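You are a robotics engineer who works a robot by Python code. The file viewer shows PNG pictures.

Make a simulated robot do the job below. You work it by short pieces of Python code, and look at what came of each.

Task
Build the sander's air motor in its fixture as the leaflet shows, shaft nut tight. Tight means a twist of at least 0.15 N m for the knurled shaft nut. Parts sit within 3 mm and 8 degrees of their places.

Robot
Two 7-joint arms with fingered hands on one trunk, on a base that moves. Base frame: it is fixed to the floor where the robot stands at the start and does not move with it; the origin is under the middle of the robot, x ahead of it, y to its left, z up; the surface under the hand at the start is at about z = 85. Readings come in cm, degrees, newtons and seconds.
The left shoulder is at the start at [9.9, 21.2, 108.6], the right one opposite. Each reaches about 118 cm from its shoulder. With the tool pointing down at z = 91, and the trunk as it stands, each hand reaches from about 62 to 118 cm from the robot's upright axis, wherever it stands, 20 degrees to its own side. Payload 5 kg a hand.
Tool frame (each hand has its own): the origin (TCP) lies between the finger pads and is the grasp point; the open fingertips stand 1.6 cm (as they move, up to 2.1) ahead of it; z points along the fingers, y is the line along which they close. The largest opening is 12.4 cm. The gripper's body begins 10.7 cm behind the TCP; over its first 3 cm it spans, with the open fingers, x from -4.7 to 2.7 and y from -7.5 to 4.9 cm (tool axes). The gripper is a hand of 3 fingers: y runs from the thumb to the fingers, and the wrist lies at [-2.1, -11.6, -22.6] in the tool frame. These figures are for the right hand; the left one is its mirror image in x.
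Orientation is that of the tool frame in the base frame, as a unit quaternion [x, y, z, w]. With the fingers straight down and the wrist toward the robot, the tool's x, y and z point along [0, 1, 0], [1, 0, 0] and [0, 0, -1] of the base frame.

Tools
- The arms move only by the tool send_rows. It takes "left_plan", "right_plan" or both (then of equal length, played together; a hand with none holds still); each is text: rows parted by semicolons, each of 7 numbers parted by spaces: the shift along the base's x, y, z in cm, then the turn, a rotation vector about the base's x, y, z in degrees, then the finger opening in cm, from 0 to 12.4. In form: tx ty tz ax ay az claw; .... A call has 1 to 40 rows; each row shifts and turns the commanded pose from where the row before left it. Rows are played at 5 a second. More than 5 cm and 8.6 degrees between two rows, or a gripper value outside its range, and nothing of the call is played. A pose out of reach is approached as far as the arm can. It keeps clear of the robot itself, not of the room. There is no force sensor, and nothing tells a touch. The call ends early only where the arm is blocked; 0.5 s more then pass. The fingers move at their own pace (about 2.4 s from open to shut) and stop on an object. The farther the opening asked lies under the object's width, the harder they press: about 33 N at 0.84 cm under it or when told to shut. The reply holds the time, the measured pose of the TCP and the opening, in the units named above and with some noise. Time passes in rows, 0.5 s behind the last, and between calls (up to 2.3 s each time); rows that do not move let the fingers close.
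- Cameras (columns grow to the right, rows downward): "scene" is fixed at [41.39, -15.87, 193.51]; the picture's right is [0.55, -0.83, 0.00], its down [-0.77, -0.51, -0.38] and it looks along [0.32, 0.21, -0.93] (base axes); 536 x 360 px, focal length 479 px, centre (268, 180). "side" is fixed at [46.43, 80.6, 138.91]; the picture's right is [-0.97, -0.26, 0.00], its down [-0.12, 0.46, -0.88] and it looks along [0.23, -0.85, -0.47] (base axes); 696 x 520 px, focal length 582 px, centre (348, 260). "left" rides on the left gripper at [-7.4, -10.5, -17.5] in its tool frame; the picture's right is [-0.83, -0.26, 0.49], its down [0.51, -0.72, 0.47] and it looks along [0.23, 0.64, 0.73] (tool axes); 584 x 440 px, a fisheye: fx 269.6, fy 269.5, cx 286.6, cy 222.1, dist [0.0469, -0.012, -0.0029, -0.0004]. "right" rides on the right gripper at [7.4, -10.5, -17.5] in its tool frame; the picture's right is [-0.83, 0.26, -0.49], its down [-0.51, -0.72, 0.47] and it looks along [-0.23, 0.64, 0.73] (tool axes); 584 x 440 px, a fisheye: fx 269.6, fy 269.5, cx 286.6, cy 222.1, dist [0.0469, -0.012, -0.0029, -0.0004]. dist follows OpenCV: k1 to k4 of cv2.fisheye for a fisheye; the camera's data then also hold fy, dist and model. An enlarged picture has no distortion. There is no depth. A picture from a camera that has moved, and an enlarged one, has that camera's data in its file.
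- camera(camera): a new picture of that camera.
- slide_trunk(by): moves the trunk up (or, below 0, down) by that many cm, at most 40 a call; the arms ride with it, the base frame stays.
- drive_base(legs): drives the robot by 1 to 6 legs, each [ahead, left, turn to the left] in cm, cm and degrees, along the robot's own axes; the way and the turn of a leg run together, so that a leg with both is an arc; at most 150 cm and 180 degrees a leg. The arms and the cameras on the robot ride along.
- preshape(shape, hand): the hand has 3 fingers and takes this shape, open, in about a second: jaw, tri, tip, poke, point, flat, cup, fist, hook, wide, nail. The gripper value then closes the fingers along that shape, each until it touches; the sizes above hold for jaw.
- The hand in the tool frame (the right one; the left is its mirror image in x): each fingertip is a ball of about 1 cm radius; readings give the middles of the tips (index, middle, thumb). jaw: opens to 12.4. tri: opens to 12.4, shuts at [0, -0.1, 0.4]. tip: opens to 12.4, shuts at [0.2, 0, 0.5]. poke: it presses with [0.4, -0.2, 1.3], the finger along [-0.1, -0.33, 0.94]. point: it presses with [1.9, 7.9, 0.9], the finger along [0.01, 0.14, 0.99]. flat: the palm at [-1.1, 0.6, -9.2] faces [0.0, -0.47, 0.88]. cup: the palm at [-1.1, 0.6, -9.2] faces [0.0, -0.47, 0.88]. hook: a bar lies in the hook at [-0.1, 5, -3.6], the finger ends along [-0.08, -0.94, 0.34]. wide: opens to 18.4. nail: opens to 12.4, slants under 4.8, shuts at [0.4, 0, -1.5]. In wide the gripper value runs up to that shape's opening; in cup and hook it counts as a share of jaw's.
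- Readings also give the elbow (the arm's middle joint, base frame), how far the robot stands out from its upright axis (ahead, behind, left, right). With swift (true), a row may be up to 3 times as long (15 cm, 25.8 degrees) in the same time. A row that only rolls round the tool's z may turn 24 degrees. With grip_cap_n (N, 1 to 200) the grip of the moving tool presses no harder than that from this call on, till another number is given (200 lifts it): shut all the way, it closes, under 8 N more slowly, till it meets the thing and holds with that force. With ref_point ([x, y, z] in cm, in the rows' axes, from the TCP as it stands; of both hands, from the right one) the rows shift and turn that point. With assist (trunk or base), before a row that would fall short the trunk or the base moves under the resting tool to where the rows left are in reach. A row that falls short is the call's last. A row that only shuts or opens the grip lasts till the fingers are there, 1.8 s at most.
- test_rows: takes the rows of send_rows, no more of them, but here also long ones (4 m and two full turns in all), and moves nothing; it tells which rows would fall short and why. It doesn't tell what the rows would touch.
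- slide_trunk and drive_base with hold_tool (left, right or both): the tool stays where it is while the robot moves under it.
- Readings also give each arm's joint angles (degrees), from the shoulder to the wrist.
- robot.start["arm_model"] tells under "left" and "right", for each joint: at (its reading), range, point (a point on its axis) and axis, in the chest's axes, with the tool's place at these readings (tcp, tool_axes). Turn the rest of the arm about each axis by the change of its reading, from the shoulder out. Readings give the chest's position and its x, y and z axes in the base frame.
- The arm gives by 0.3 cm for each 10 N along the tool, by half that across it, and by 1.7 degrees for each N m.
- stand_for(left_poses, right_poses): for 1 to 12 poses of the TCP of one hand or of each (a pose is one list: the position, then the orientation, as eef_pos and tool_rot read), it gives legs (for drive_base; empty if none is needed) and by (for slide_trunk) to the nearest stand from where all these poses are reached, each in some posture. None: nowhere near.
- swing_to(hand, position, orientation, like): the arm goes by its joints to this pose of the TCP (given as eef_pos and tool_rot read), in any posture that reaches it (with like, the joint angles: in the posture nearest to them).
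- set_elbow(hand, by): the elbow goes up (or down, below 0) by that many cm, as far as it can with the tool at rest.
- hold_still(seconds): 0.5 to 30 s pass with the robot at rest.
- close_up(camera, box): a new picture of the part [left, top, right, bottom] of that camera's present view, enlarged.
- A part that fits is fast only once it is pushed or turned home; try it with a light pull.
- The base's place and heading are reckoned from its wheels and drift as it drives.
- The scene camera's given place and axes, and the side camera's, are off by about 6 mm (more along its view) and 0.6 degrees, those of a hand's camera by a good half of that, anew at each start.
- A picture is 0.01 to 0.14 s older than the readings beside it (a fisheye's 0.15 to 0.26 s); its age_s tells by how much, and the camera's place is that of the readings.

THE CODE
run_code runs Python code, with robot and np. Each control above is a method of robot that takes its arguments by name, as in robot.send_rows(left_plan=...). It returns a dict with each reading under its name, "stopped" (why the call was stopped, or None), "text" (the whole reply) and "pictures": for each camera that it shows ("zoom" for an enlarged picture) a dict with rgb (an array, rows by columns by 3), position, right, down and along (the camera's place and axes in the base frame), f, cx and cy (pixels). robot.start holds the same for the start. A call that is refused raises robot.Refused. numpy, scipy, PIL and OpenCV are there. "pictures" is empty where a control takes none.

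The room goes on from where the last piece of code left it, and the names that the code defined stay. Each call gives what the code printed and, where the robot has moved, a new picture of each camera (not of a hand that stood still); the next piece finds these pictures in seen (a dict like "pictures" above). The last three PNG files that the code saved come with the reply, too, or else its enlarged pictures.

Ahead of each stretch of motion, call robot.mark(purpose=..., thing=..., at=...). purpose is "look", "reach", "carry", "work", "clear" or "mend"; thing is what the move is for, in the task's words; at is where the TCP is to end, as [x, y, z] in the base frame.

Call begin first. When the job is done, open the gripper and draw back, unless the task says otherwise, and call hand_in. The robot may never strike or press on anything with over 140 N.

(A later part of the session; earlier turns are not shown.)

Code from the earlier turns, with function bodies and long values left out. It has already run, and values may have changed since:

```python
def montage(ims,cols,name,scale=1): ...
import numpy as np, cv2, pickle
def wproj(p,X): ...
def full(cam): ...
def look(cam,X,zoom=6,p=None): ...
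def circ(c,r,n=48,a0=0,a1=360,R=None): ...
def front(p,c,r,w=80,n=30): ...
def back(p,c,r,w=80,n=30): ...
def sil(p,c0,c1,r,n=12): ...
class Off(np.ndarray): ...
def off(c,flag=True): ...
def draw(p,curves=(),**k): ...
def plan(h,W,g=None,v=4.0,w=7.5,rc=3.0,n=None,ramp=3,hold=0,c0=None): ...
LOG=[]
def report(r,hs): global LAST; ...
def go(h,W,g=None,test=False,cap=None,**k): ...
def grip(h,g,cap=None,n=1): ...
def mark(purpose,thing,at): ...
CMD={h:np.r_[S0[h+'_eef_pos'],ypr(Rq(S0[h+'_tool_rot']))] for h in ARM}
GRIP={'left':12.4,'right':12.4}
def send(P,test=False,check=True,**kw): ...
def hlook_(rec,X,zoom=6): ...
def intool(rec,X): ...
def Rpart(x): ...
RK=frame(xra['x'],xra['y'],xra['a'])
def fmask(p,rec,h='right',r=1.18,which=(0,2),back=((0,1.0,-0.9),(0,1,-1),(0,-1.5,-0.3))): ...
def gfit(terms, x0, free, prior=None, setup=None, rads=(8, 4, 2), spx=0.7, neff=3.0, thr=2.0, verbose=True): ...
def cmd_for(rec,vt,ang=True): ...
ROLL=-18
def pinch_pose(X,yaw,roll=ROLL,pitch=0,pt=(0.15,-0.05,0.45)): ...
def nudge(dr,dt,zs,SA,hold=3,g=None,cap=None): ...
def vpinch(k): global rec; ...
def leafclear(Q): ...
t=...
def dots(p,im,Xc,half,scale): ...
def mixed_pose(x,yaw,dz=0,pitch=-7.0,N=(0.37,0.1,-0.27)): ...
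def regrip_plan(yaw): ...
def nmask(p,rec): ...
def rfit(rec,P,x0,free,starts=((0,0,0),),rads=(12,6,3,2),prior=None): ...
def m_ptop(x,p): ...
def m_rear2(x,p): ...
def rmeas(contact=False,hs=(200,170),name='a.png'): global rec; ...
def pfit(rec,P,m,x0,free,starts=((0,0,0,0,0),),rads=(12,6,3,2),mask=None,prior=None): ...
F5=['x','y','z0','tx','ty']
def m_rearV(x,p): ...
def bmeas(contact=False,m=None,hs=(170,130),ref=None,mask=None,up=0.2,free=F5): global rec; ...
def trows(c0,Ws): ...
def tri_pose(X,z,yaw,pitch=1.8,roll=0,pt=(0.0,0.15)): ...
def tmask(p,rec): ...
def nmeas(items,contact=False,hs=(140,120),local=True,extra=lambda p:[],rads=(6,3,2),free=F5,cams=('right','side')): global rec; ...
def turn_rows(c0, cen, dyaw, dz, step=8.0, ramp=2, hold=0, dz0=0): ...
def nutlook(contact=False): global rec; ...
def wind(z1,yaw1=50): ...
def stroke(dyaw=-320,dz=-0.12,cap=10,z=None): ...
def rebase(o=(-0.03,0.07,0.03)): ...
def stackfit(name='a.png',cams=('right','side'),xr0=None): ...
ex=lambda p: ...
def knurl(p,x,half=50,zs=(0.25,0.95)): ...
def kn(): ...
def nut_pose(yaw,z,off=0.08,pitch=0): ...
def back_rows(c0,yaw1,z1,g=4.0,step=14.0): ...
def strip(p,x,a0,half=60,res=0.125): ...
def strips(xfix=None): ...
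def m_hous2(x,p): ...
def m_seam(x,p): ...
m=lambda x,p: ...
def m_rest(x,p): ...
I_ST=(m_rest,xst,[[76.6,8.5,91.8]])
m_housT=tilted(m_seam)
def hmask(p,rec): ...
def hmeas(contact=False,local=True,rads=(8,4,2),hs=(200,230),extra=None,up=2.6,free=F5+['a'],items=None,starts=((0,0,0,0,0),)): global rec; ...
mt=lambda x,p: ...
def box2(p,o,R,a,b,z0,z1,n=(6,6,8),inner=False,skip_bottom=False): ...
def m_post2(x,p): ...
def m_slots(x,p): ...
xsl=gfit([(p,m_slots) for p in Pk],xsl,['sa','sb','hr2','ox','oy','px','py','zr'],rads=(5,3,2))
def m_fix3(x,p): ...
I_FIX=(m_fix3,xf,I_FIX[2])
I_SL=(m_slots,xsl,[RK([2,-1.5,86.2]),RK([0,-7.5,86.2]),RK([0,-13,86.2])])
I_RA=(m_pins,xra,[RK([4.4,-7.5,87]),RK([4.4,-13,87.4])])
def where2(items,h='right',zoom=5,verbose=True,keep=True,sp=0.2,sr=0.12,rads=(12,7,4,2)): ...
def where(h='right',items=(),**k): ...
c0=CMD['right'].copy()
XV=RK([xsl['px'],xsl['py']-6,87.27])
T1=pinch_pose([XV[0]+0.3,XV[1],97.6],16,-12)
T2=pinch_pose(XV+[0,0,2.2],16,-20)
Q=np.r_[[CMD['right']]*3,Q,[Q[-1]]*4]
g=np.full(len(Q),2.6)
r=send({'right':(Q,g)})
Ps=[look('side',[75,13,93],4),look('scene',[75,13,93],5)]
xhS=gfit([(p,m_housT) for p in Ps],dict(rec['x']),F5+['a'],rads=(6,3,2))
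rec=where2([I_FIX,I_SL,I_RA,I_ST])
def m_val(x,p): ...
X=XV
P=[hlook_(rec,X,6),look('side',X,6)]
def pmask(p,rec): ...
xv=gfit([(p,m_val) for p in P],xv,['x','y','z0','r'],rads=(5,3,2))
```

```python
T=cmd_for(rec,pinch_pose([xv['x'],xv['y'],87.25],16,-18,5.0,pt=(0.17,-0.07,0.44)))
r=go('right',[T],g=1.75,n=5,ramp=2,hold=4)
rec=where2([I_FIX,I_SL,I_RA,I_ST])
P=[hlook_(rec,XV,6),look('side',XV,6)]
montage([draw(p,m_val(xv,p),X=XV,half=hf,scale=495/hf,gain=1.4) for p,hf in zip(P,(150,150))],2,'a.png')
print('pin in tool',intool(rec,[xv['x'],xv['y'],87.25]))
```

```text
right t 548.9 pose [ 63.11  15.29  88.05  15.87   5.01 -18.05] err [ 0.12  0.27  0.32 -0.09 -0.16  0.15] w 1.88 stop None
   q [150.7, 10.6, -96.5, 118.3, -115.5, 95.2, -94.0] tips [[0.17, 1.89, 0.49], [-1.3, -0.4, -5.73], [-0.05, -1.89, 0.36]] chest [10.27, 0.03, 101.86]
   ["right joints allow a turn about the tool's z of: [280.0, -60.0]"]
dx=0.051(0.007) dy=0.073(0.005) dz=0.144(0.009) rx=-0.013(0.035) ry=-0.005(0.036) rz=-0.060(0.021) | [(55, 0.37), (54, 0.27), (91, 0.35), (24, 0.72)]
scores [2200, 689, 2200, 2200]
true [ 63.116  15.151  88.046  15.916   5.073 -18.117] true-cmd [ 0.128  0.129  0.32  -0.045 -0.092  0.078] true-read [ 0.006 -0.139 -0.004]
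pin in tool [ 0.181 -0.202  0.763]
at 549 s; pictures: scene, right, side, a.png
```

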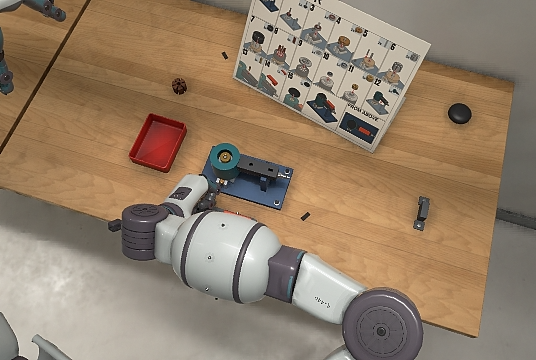

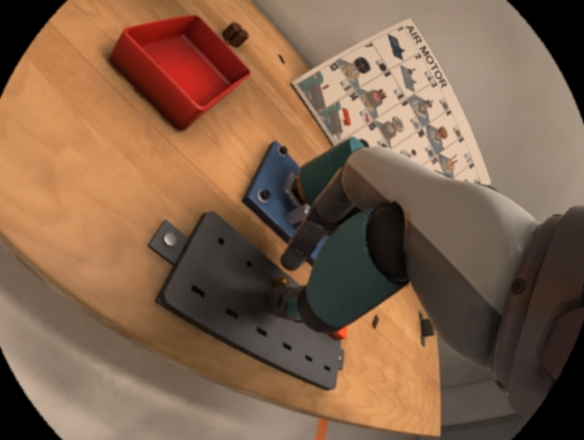

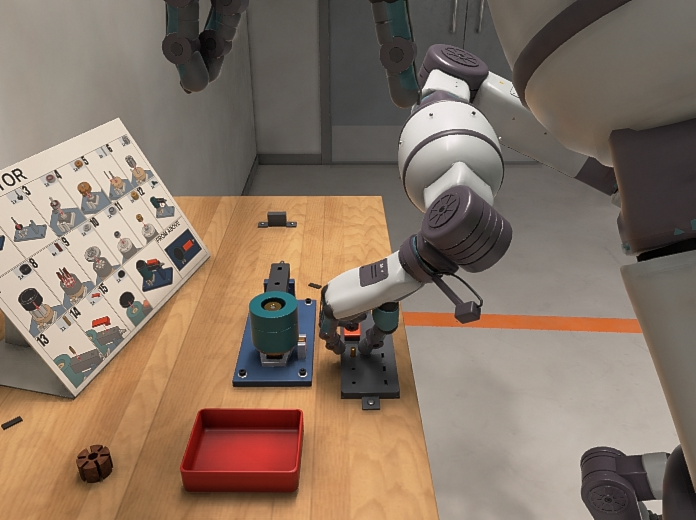

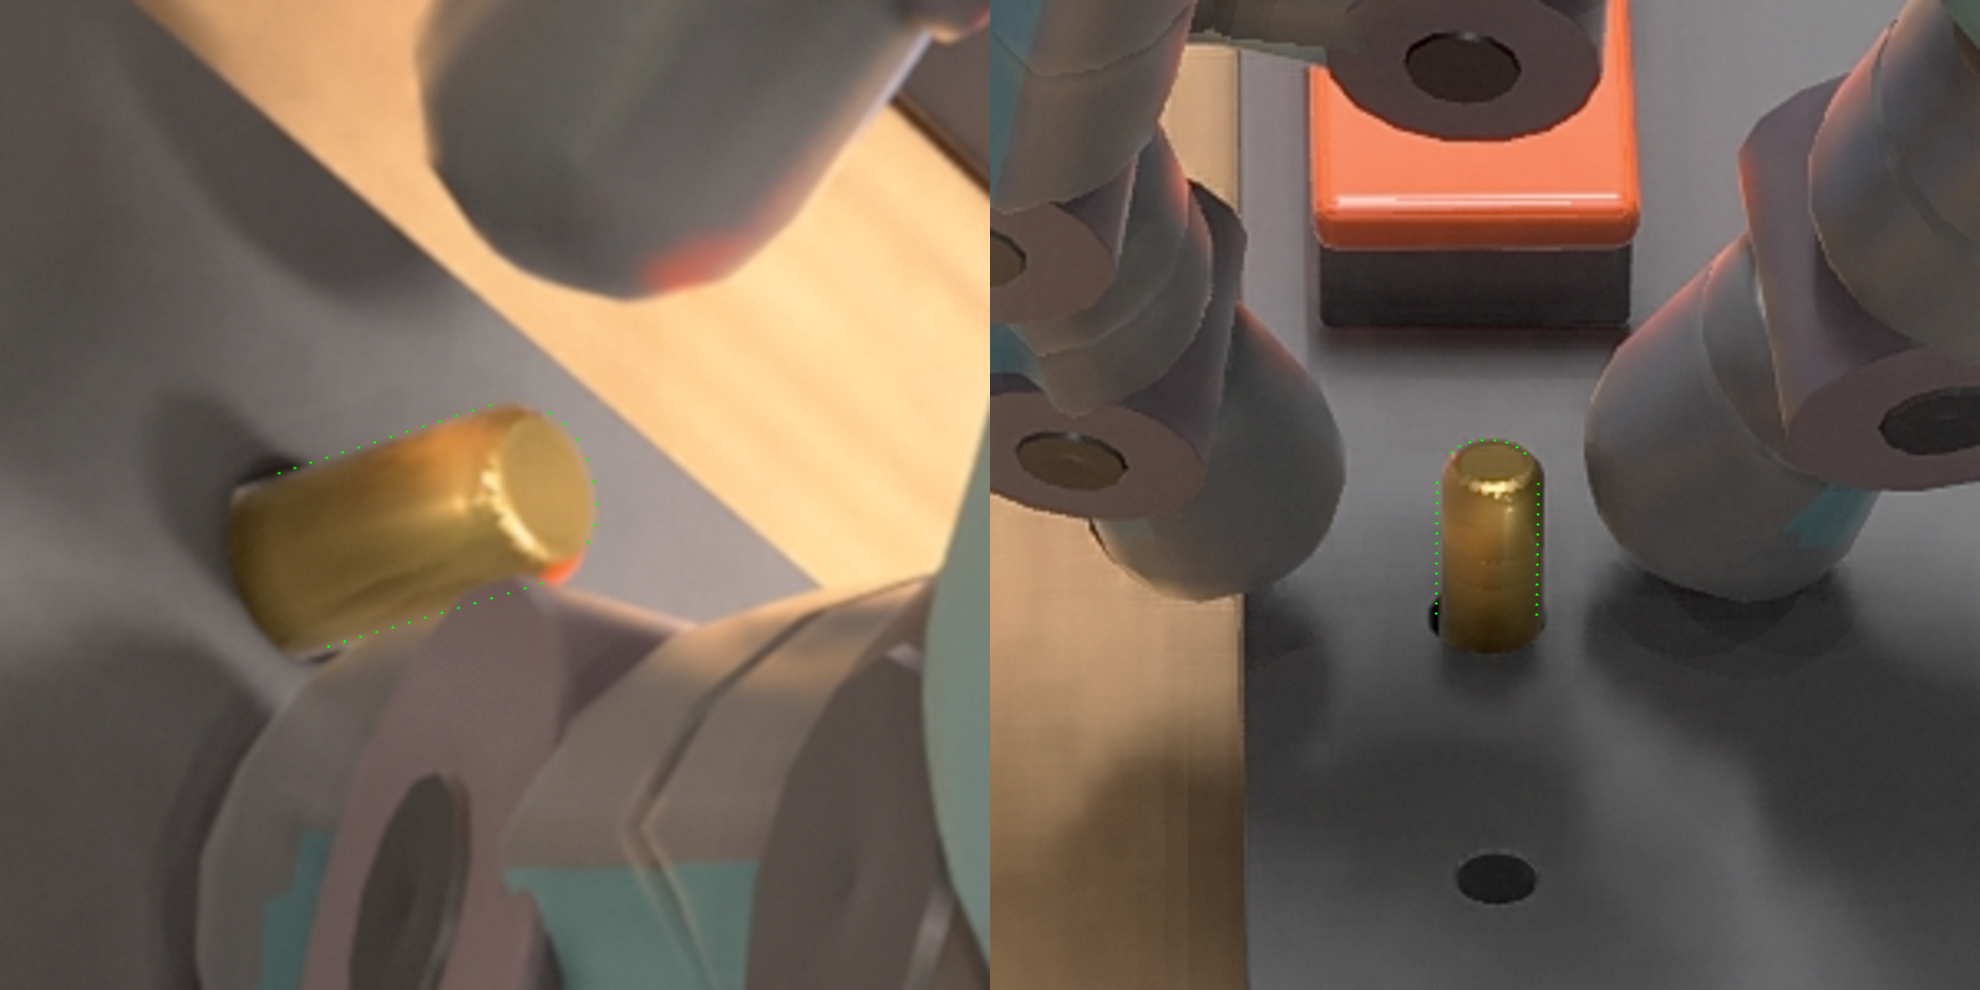

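```python
rebase((0.03,0.03,0.0))
T=cmd_for(rec,pinch_pose([xv['x']-0.03,xv['y'],87.27],15.92,-18.1,5.07,pt=(0.17,-0.07,0.44))); print(T-CMD['right'])
T[:2]=CMD['right'][:2]+0.7*(T[:2]-CMD['right'][:2])
r=go('right',[T],n=3,ramp=1,hold=4)
rec=where2([I_FIX,I_SL,I_RA,I_ST])
P=[hlook_(rec,XV,6),look('side',XV,6)]
montage([draw(p,m_val(xv,p),X=XV,half=hf,scale=495/hf,gain=1.4) for p,hf in zip(P,(150,150))],2,'a.png')
print('pin in tool',intool(rec,[xv['x']-0.04,xv['y'],87.25]))
```

```text
[-0.105 -0.115 -0.301  0.004 -0.003  0.017]
right t 550.8 pose [ 63.    15.19  88.17  15.86   4.92 -18.12] err [-0.01  0.15  0.42 -0.11 -0.24  0.06] w 1.83 stop None
   q [150.7, 10.7, -96.5, 118.4, -115.4, 95.2, -94.0] tips [[0.17, 1.89, 0.49], [-1.3, -0.4, -5.73], [-0.07, -1.98, 0.36]] chest [10.2, 0.1, 101.82]
   ["right joints allow a turn about the tool's z of: [280.0, -60.0]"]
dx=0.025(0.007) dy=-0.023(0.004) dz=0.093(0.009) rx=0.010(0.035) ry=0.087(0.036) rz=0.001(0.021) | [(55, 0.27), (55, 0.26), (92, 0.35), (18, 0.46)]
scores [2150, 1296, 2150, 2150]
true [ 63.037  15.022  88.066  15.92    4.938 -18.136] true-cmd [ 0.024 -0.019  0.32  -0.045 -0.224  0.041] true-read [ 0.037 -0.168 -0.104]
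pin in tool [ 0.297 -0.129  0.752]
at 551 s; pictures: scene, side, a.png
```

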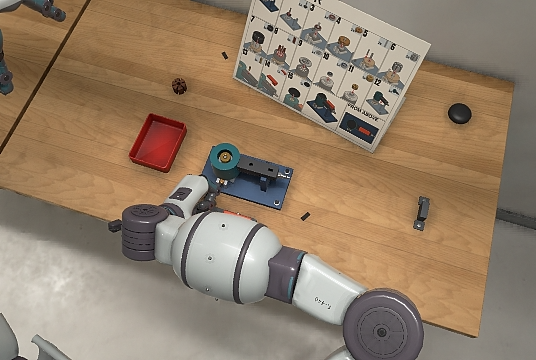

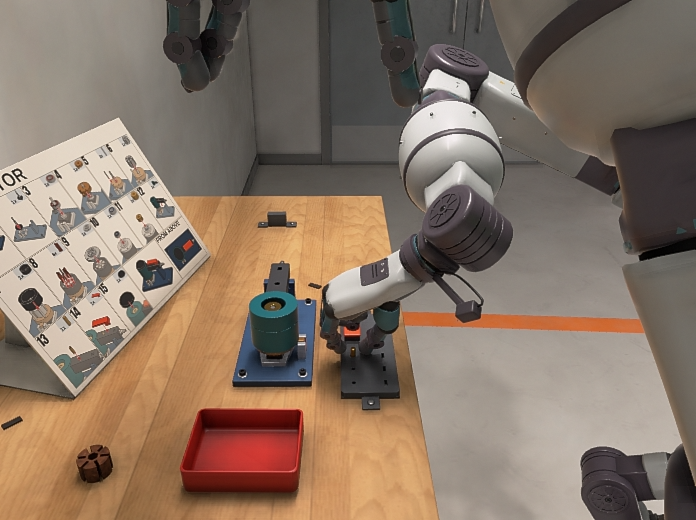

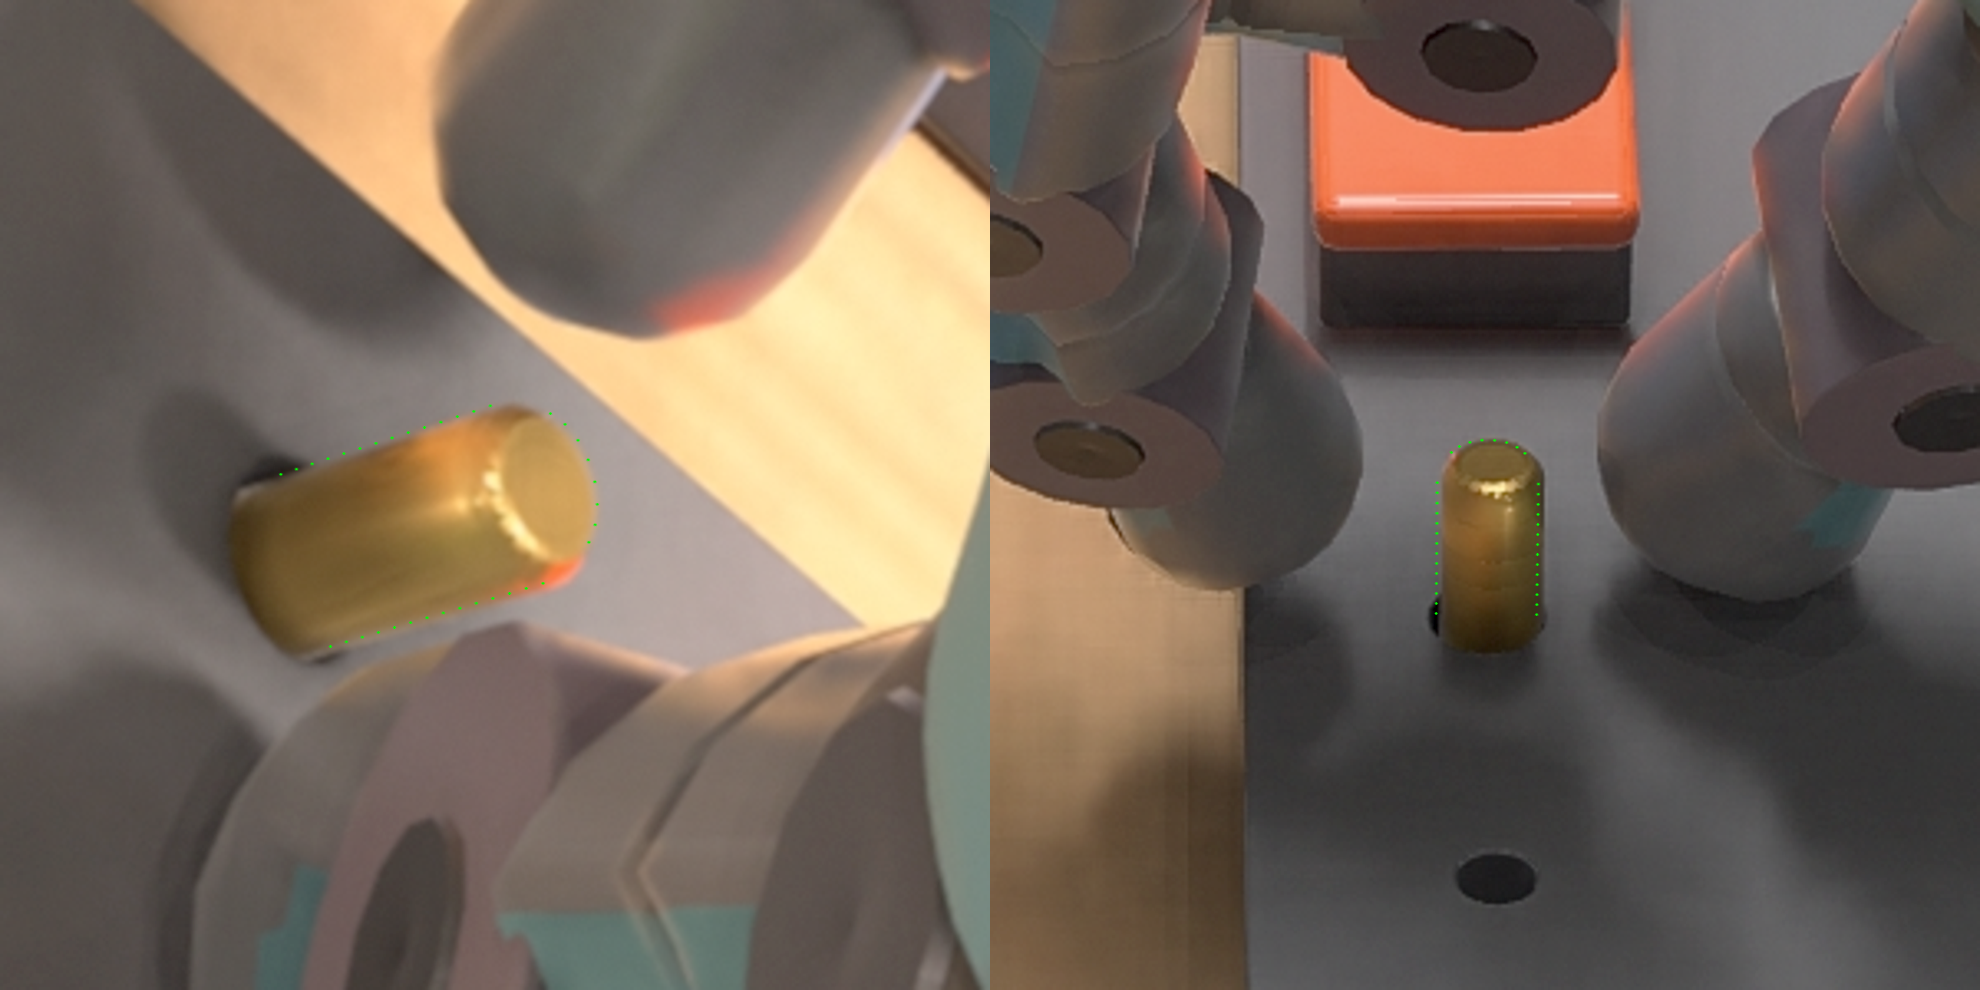

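```python
import inspect
X=np.array([62.97,15.05,87.0])
ims=[]
for c,zm in (('right',5),('side',6),('scene',6)):
    z=look(c,X,zm); ims.append(z['rgb']); print(c,z['rgb'].shape)
ims.append(full('right')['rgb'])
montage(ims,2,'a.png',1.3)
print(LAST['text'])
```

```text
right (584, 584, 3)
side (520, 696, 3)
scene (360, 536, 3)
t: 550.8
left_eef_pos: [60.07, 42.0, 131.02]
left_tool_rot: [0.642, 0.766, 0.033, 0.028]
left_gripper_width: 12.37
left_shape: jaw
left_fingertips: [[-0.88, 7.1, 0.37], [1.54, 7.18, 0.52], [0.03, -7.22, 0.21]]
left_joint angles: [167.6, 63.1, -64.9, 98.2, 85.2, -115.2, 40.1]
left_elbow: [30.33, 62.42, 116.76]
right_eef_pos: [63.0, 15.19, 88.17]
right_tool_rot: [0.6, 0.783, -0.061, 0.151]
right_gripper_width: 1.83
right_shape: tip
right_fingertips: [[0.17, 1.89, 0.49], [-1.3, -0.4, -5.73], [-0.07, -1.98, 0.36]]
right_joint angles: [150.7, 10.7, -96.5, 118.4, -115.4, 95.2, -94.0]
right_elbow: [56.74, -26.69, 116.77]
right joints allow a turn about the tool's z of: [280.0, -60.0]
trunk travel left (down, up): [-19.6, 36.7]
robot x, y, heading: [0.06, 0.16, -0.3]
stands out: [68.9, 30.5, 71.2, 34.4]
chest position: [10.2, 0.1, 101.82]
chest axes: [[0.7643, 0.0001, -0.6449], [0.0, 1.0, 0.0002], [0.6449, -0.0002, 0.7643]]
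at 551 s; pictures: a.png
```

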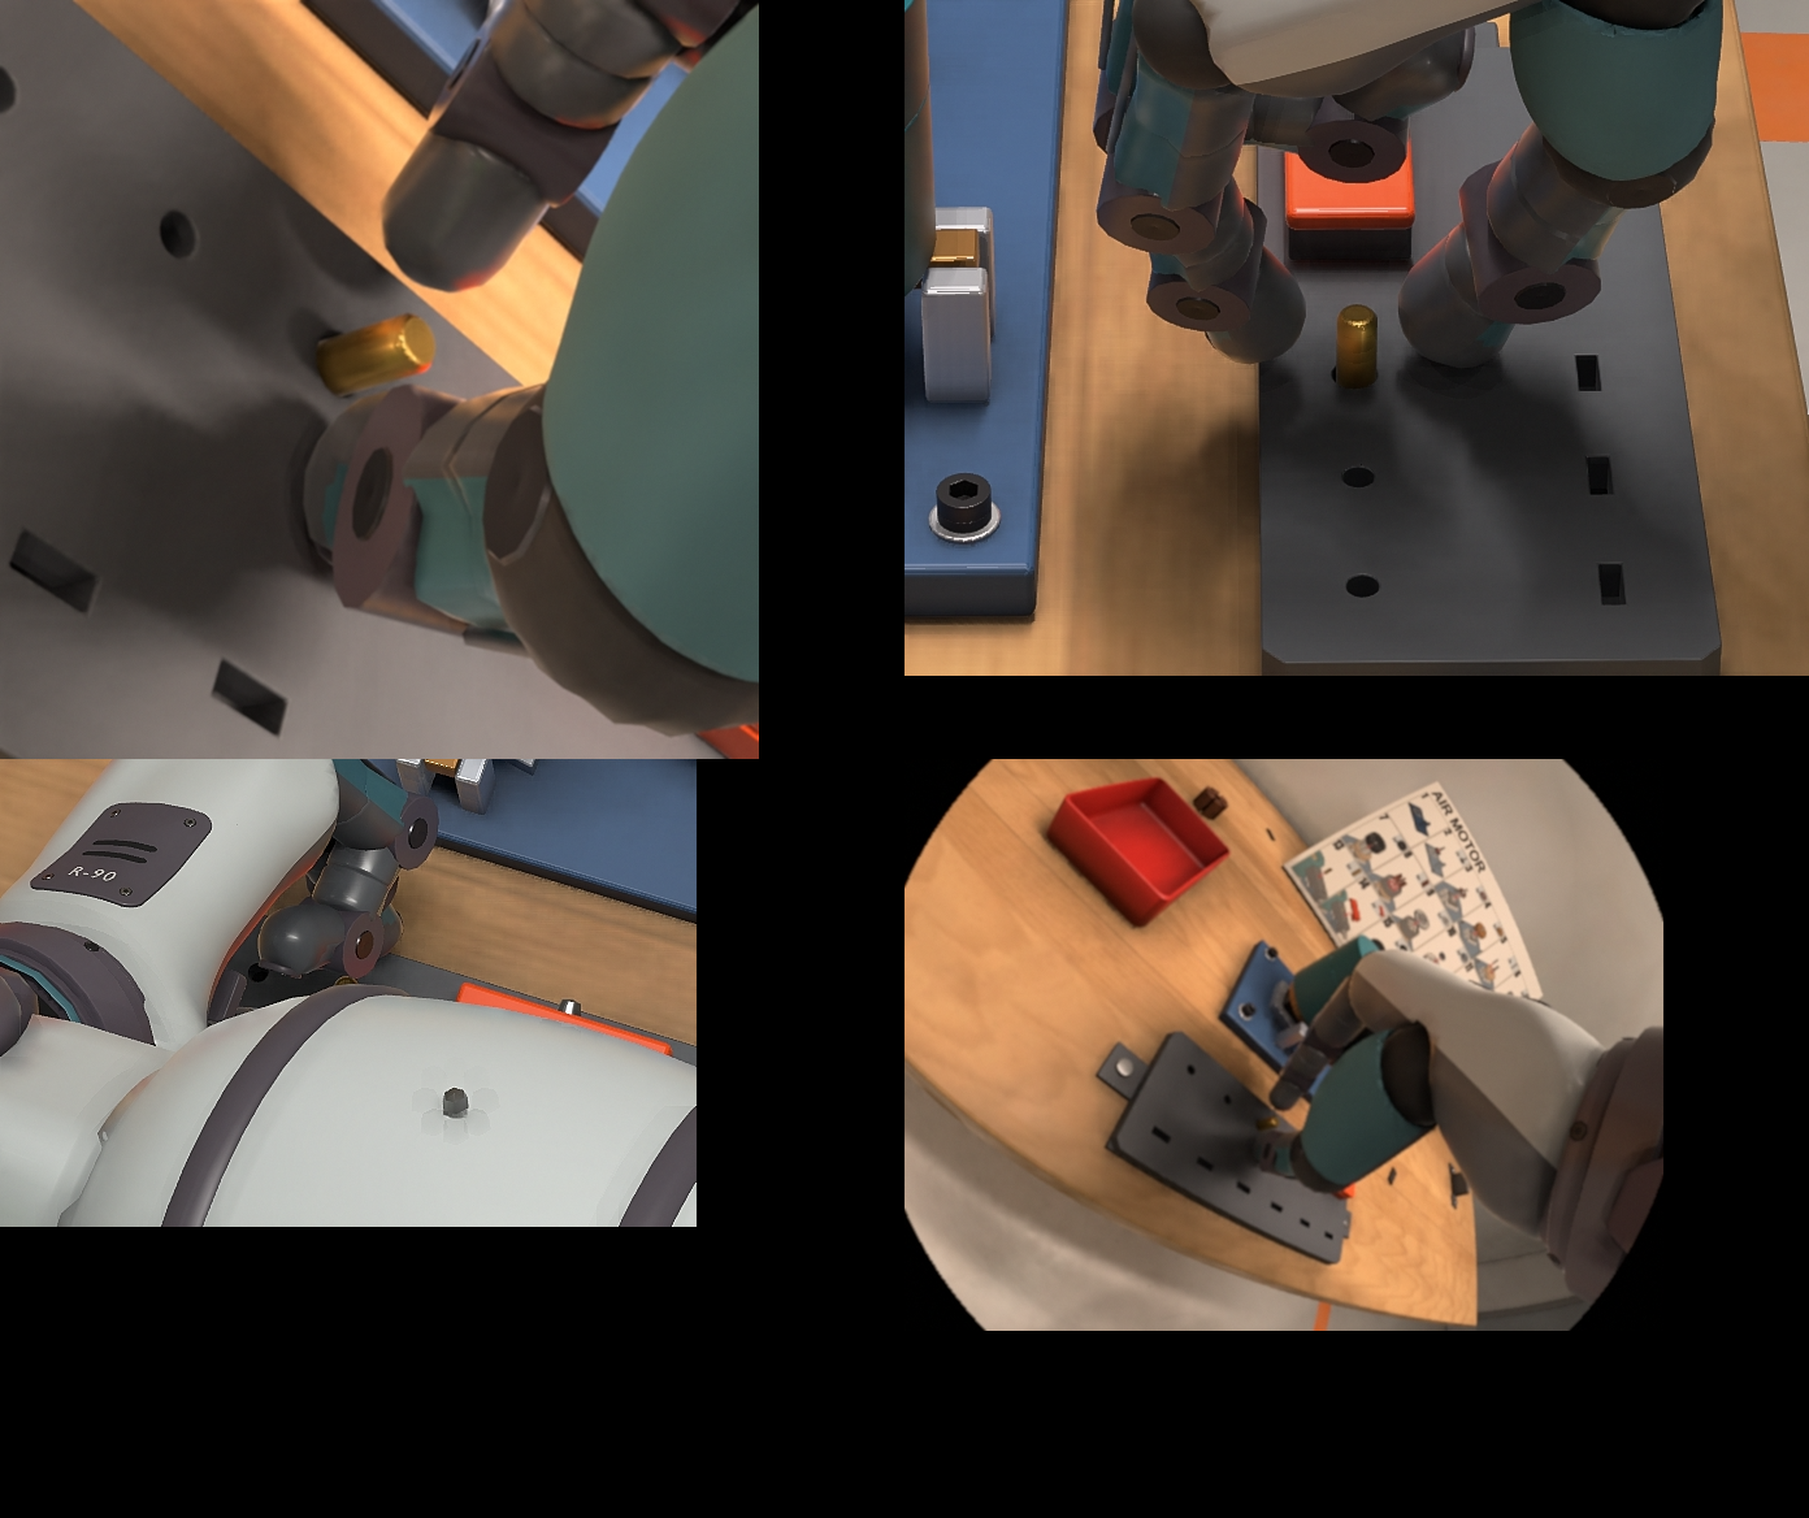

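```python
ims=[full('side')['rgb'],look('side',[68,16,93],3)['rgb'],full('scene')['rgb'],look('scene',[68,16,93],3)['rgb']]
montage(ims,2,'a.png',1.4)
for r in LOG[-6:]: print(r['t'],r['right_eef_pos'],r['right_tool_rot'],r['right_joint angles'],r.get('stopped'),r['chest position'])
```

```text
538.6 [73.9, 17.79, 93.24] [0.53, 0.847, -0.022, 0.036] [148.5, 16.4, -91.6, 102.0, -107.2, 75.5, -117.6] None [10.38, 0.01, 101.52]
540.7 [63.56, 15.15, 97.91] [0.597, 0.796, -0.062, 0.083] [154.3, 14.6, -87.6, 112.6, -103.4, 93.7, -102.7] None [10.32, -0.17, 101.76]
541.6 [63.54, 15.18, 97.94] [0.596, 0.796, -0.063, 0.082] [154.3, 14.6, -87.6, 112.6, -103.4, 93.7, -102.8] None [10.29, -0.16, 101.77]
546.8 [63.16, 15.2, 89.92] [0.593, 0.786, -0.104, 0.138] [151.8, 10.0, -94.6, 114.6, -109.2, 96.1, -99.5] None [10.29, -0.16, 101.77]
548.9 [63.11, 15.29, 88.05] [0.6, 0.783, -0.06, 0.151] [150.7, 10.6, -96.5, 118.3, -115.5, 95.2, -94.0] None [10.27, 0.03, 101.86]
550.8 [63.0, 15.19, 88.17] [0.6, 0.783, -0.061, 0.151] [150.7, 10.7, -96.5, 118.4, -115.4, 95.2, -94.0] None [10.2, 0.1, 101.82]
at 551 s; pictures: a.png
```

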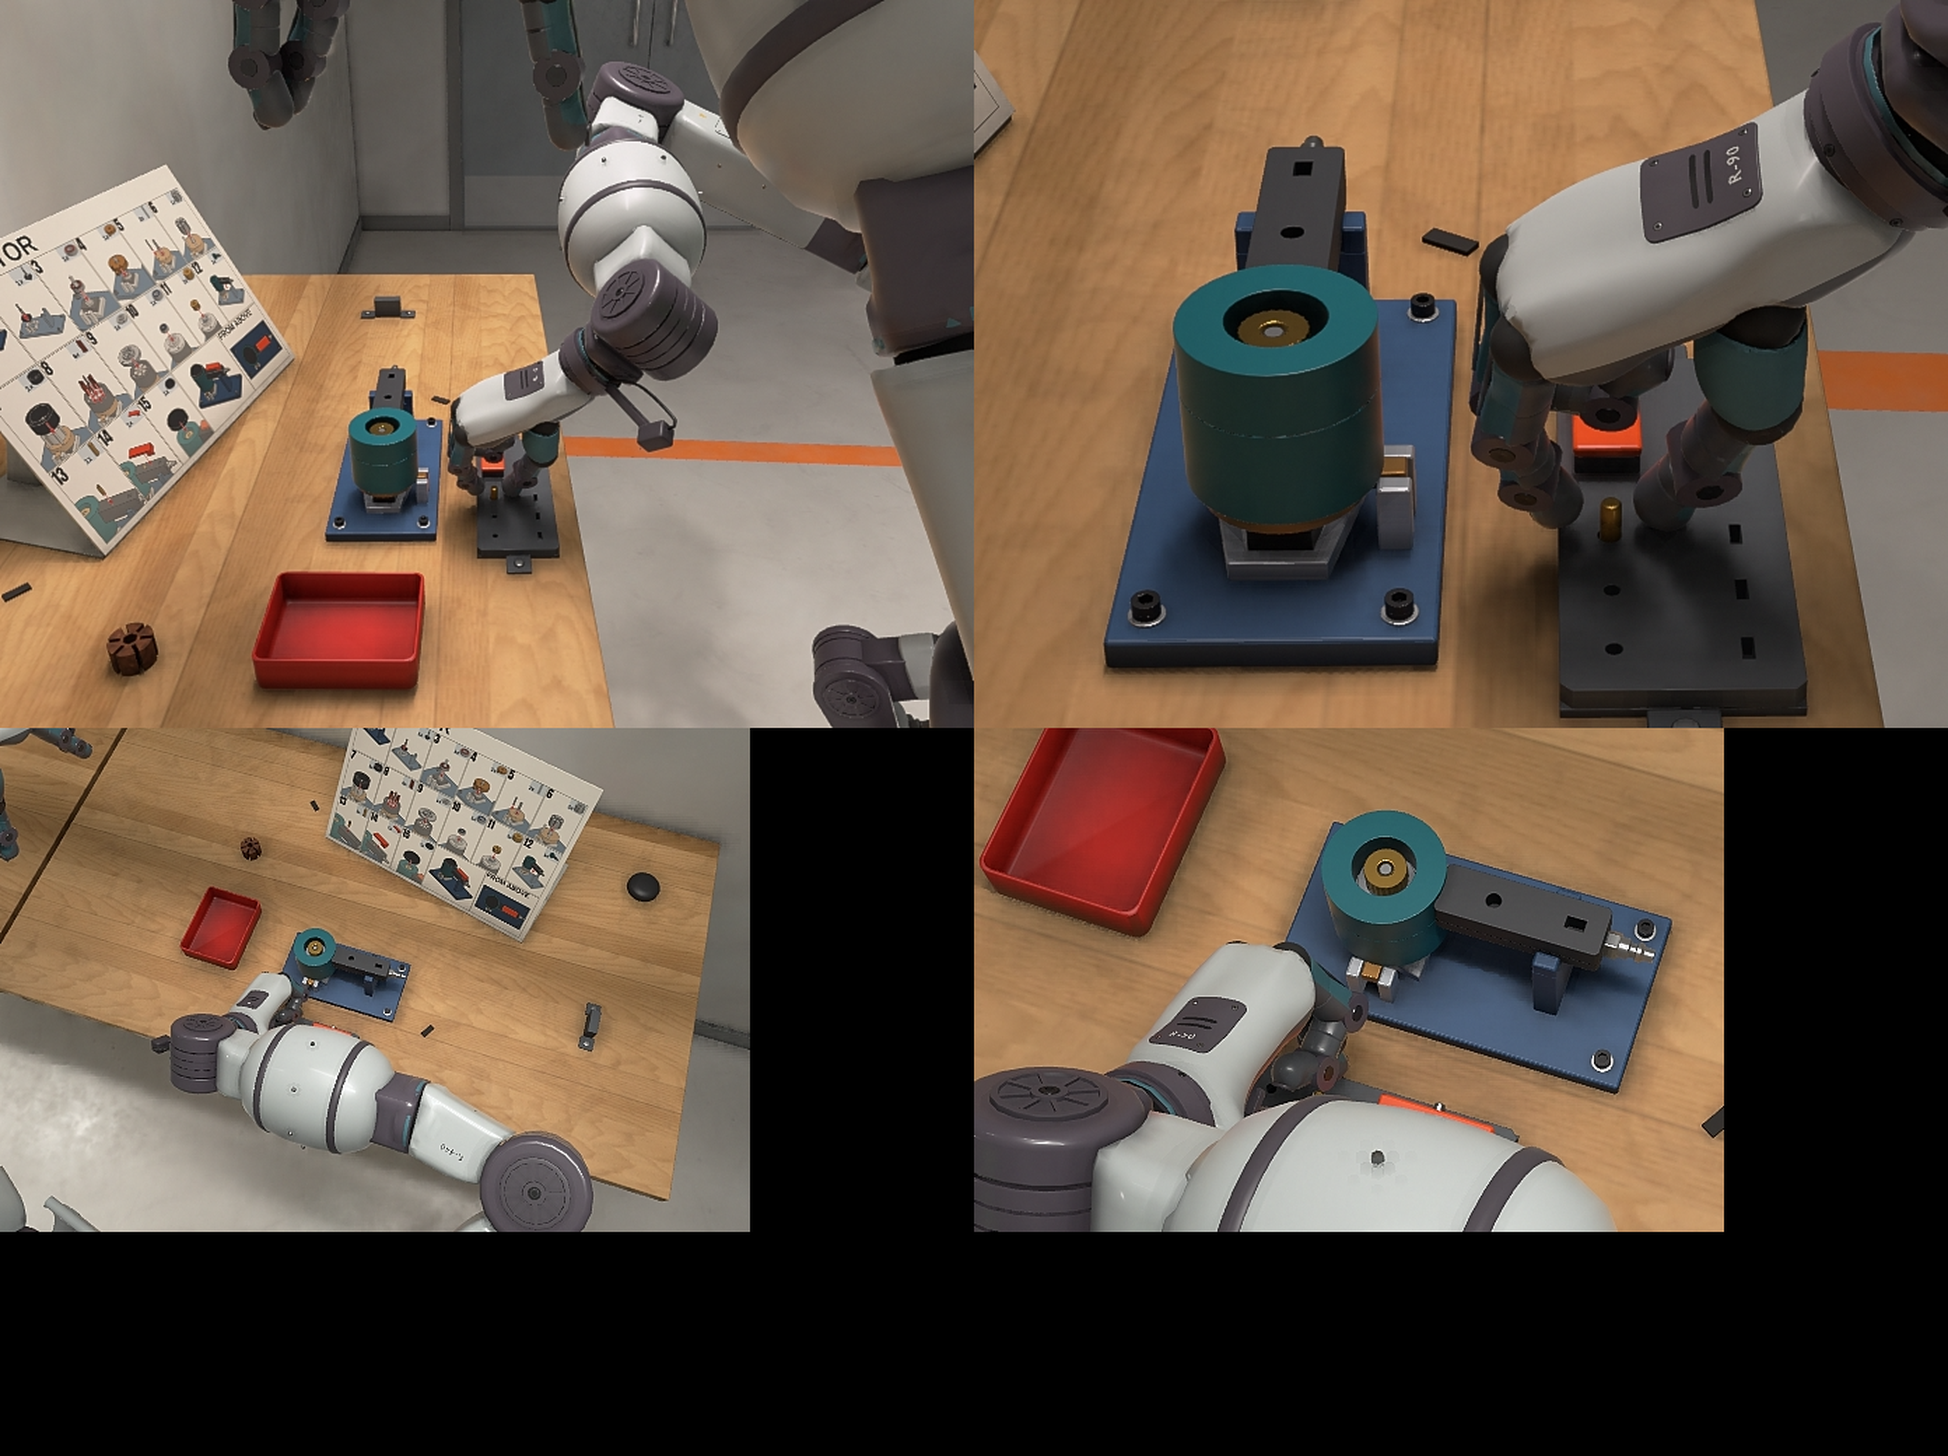

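```python
am=robot.start['arm_model']['right']
print([ (j['range']) for j in (am['joints'] if 'joints' in am else am)] if True else '')
print(LOG[-1]['text'][:100]); print(LOG[-2]['text'][:300])
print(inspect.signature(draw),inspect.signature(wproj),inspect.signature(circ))
t=robot.test_rows(right_plan='0 0 -0.5 0 0 0 1.75; 0 0 -0.5 0 0 0 1.75'); print(t['text'])
```

```text
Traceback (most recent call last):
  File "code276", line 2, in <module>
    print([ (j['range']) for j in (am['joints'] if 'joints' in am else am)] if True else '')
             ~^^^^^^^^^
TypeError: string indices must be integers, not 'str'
at 551 s; pictures: none, as the robot has not moved
```

```python
print(am)
print(LOG[-1]['text'][:100]); print(LOG[-2]['text'][:300])
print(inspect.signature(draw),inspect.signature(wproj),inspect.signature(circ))
t=robot.test_rows(right_plan='0 0 -0.5 0 0 0 1.75; 0 0 -0.5 0 0 0 1.75'); print(t['text'])
```

```text
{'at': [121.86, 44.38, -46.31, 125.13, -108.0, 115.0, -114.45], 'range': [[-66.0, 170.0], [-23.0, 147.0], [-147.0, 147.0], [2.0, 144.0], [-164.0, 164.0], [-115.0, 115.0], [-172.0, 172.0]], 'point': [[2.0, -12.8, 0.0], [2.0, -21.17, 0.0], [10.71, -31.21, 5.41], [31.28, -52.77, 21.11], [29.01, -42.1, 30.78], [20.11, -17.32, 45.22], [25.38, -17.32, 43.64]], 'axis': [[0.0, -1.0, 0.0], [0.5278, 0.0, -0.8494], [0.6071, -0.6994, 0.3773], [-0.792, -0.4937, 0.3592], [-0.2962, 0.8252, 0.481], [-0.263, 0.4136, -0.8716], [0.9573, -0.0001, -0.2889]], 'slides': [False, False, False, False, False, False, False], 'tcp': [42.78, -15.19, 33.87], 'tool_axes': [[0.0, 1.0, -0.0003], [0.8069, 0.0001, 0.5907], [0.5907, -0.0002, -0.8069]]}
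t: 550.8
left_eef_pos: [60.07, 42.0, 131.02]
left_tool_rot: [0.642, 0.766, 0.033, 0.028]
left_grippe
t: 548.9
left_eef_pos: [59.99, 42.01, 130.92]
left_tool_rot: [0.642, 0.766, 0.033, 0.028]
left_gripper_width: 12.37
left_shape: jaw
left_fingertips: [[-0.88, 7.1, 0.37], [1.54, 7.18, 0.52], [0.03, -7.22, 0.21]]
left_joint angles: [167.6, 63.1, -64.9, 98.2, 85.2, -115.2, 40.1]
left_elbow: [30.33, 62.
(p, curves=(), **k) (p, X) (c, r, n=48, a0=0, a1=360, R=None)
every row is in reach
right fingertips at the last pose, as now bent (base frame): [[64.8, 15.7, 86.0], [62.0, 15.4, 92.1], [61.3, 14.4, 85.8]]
at 551 s; pictures: scene, side
```

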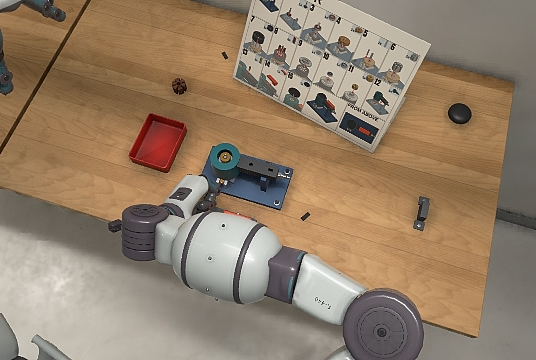

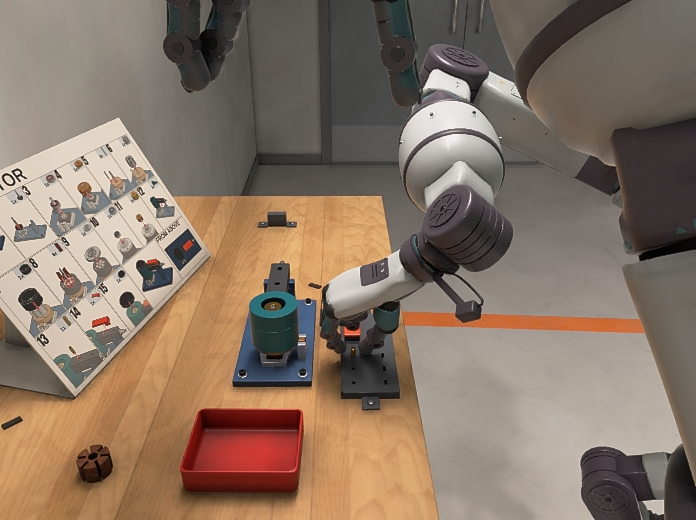

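```python
for r in LOG[-5:]: print(r['t'],r['right_gripper_width'],r['right_fingertips'],r['right_eef_pos'])
t=robot.test_rows(right_plan='0 0 0 0 0 0 1.75'); print(t['text'])
tips=np.array(LAST['right_fingertips']); W=rec['p']+tips@rec['RT'].T; print(W)
def ballc(p,c,r):
    v=c-p['t']; v/=np.linalg.norm(v); a=np.cross(v,[0,0,1.]); a/=np.linalg.norm(a); b=np.cross(v,a)
    th=np.linspace(0,2*np.pi,50); return c+r*(np.outer(np.cos(th),a)+np.outer(np.sin(th),b))
ims=[]
for z in (look('side',[62.97,15.05,87.5],6),hlook_(rec,[62.97,15.05,87.0],5)):
    cs=[ballc(z,W[0],1.0),ballc(z,W[2],1.0)]+[circ(np.r_[w[:2],86.14],0.15) for w in W[[0,2]]]+[ballc(z,np.r_[w[:2],2*86.14-w[2]],1.0) for w in W[[0,2]]]
    ims.append(draw(z,cs))
print(type(ims[0]))
montage([np.array(i) for i in ims],2,'a.png',1.4)
```

```text
540.7 8.5 [[1.34, 5.08, 0.51], [-1.25, 5.26, 0.55], [0.06, -5.35, 0.39]] [63.56, 15.15, 97.91]
541.6 11.77 [[-0.01, 7.09, 0.26], [-1.3, -0.37, -5.62], [-0.01, -7.18, 0.31]] [63.54, 15.18, 97.94]
546.8 2.75 [[0.14, 2.28, 0.54], [-1.3, -0.4, -5.73], [-0.04, -2.33, 0.34]] [63.16, 15.2, 89.92]
548.9 1.88 [[0.17, 1.89, 0.49], [-1.3, -0.4, -5.73], [-0.05, -1.89, 0.36]] [63.11, 15.29, 88.05]
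550.8 1.83 [[0.17, 1.89, 0.49], [-1.3, -0.4, -5.73], [-0.07, -1.98, 0.36]] [63.0, 15.19, 88.17]
every row is in reach
right fingertips at the last pose, as now bent (base frame): [[64.8, 15.7, 87.0], [62.0, 15.4, 93.1], [61.3, 14.4, 86.8]]
[[64.888 15.559 87.712]
 [62.019 15.301 93.859]
 [61.215 14.316 87.576]]
<class 'numpy.ndarray'>
at 551 s; pictures: scene, side
```

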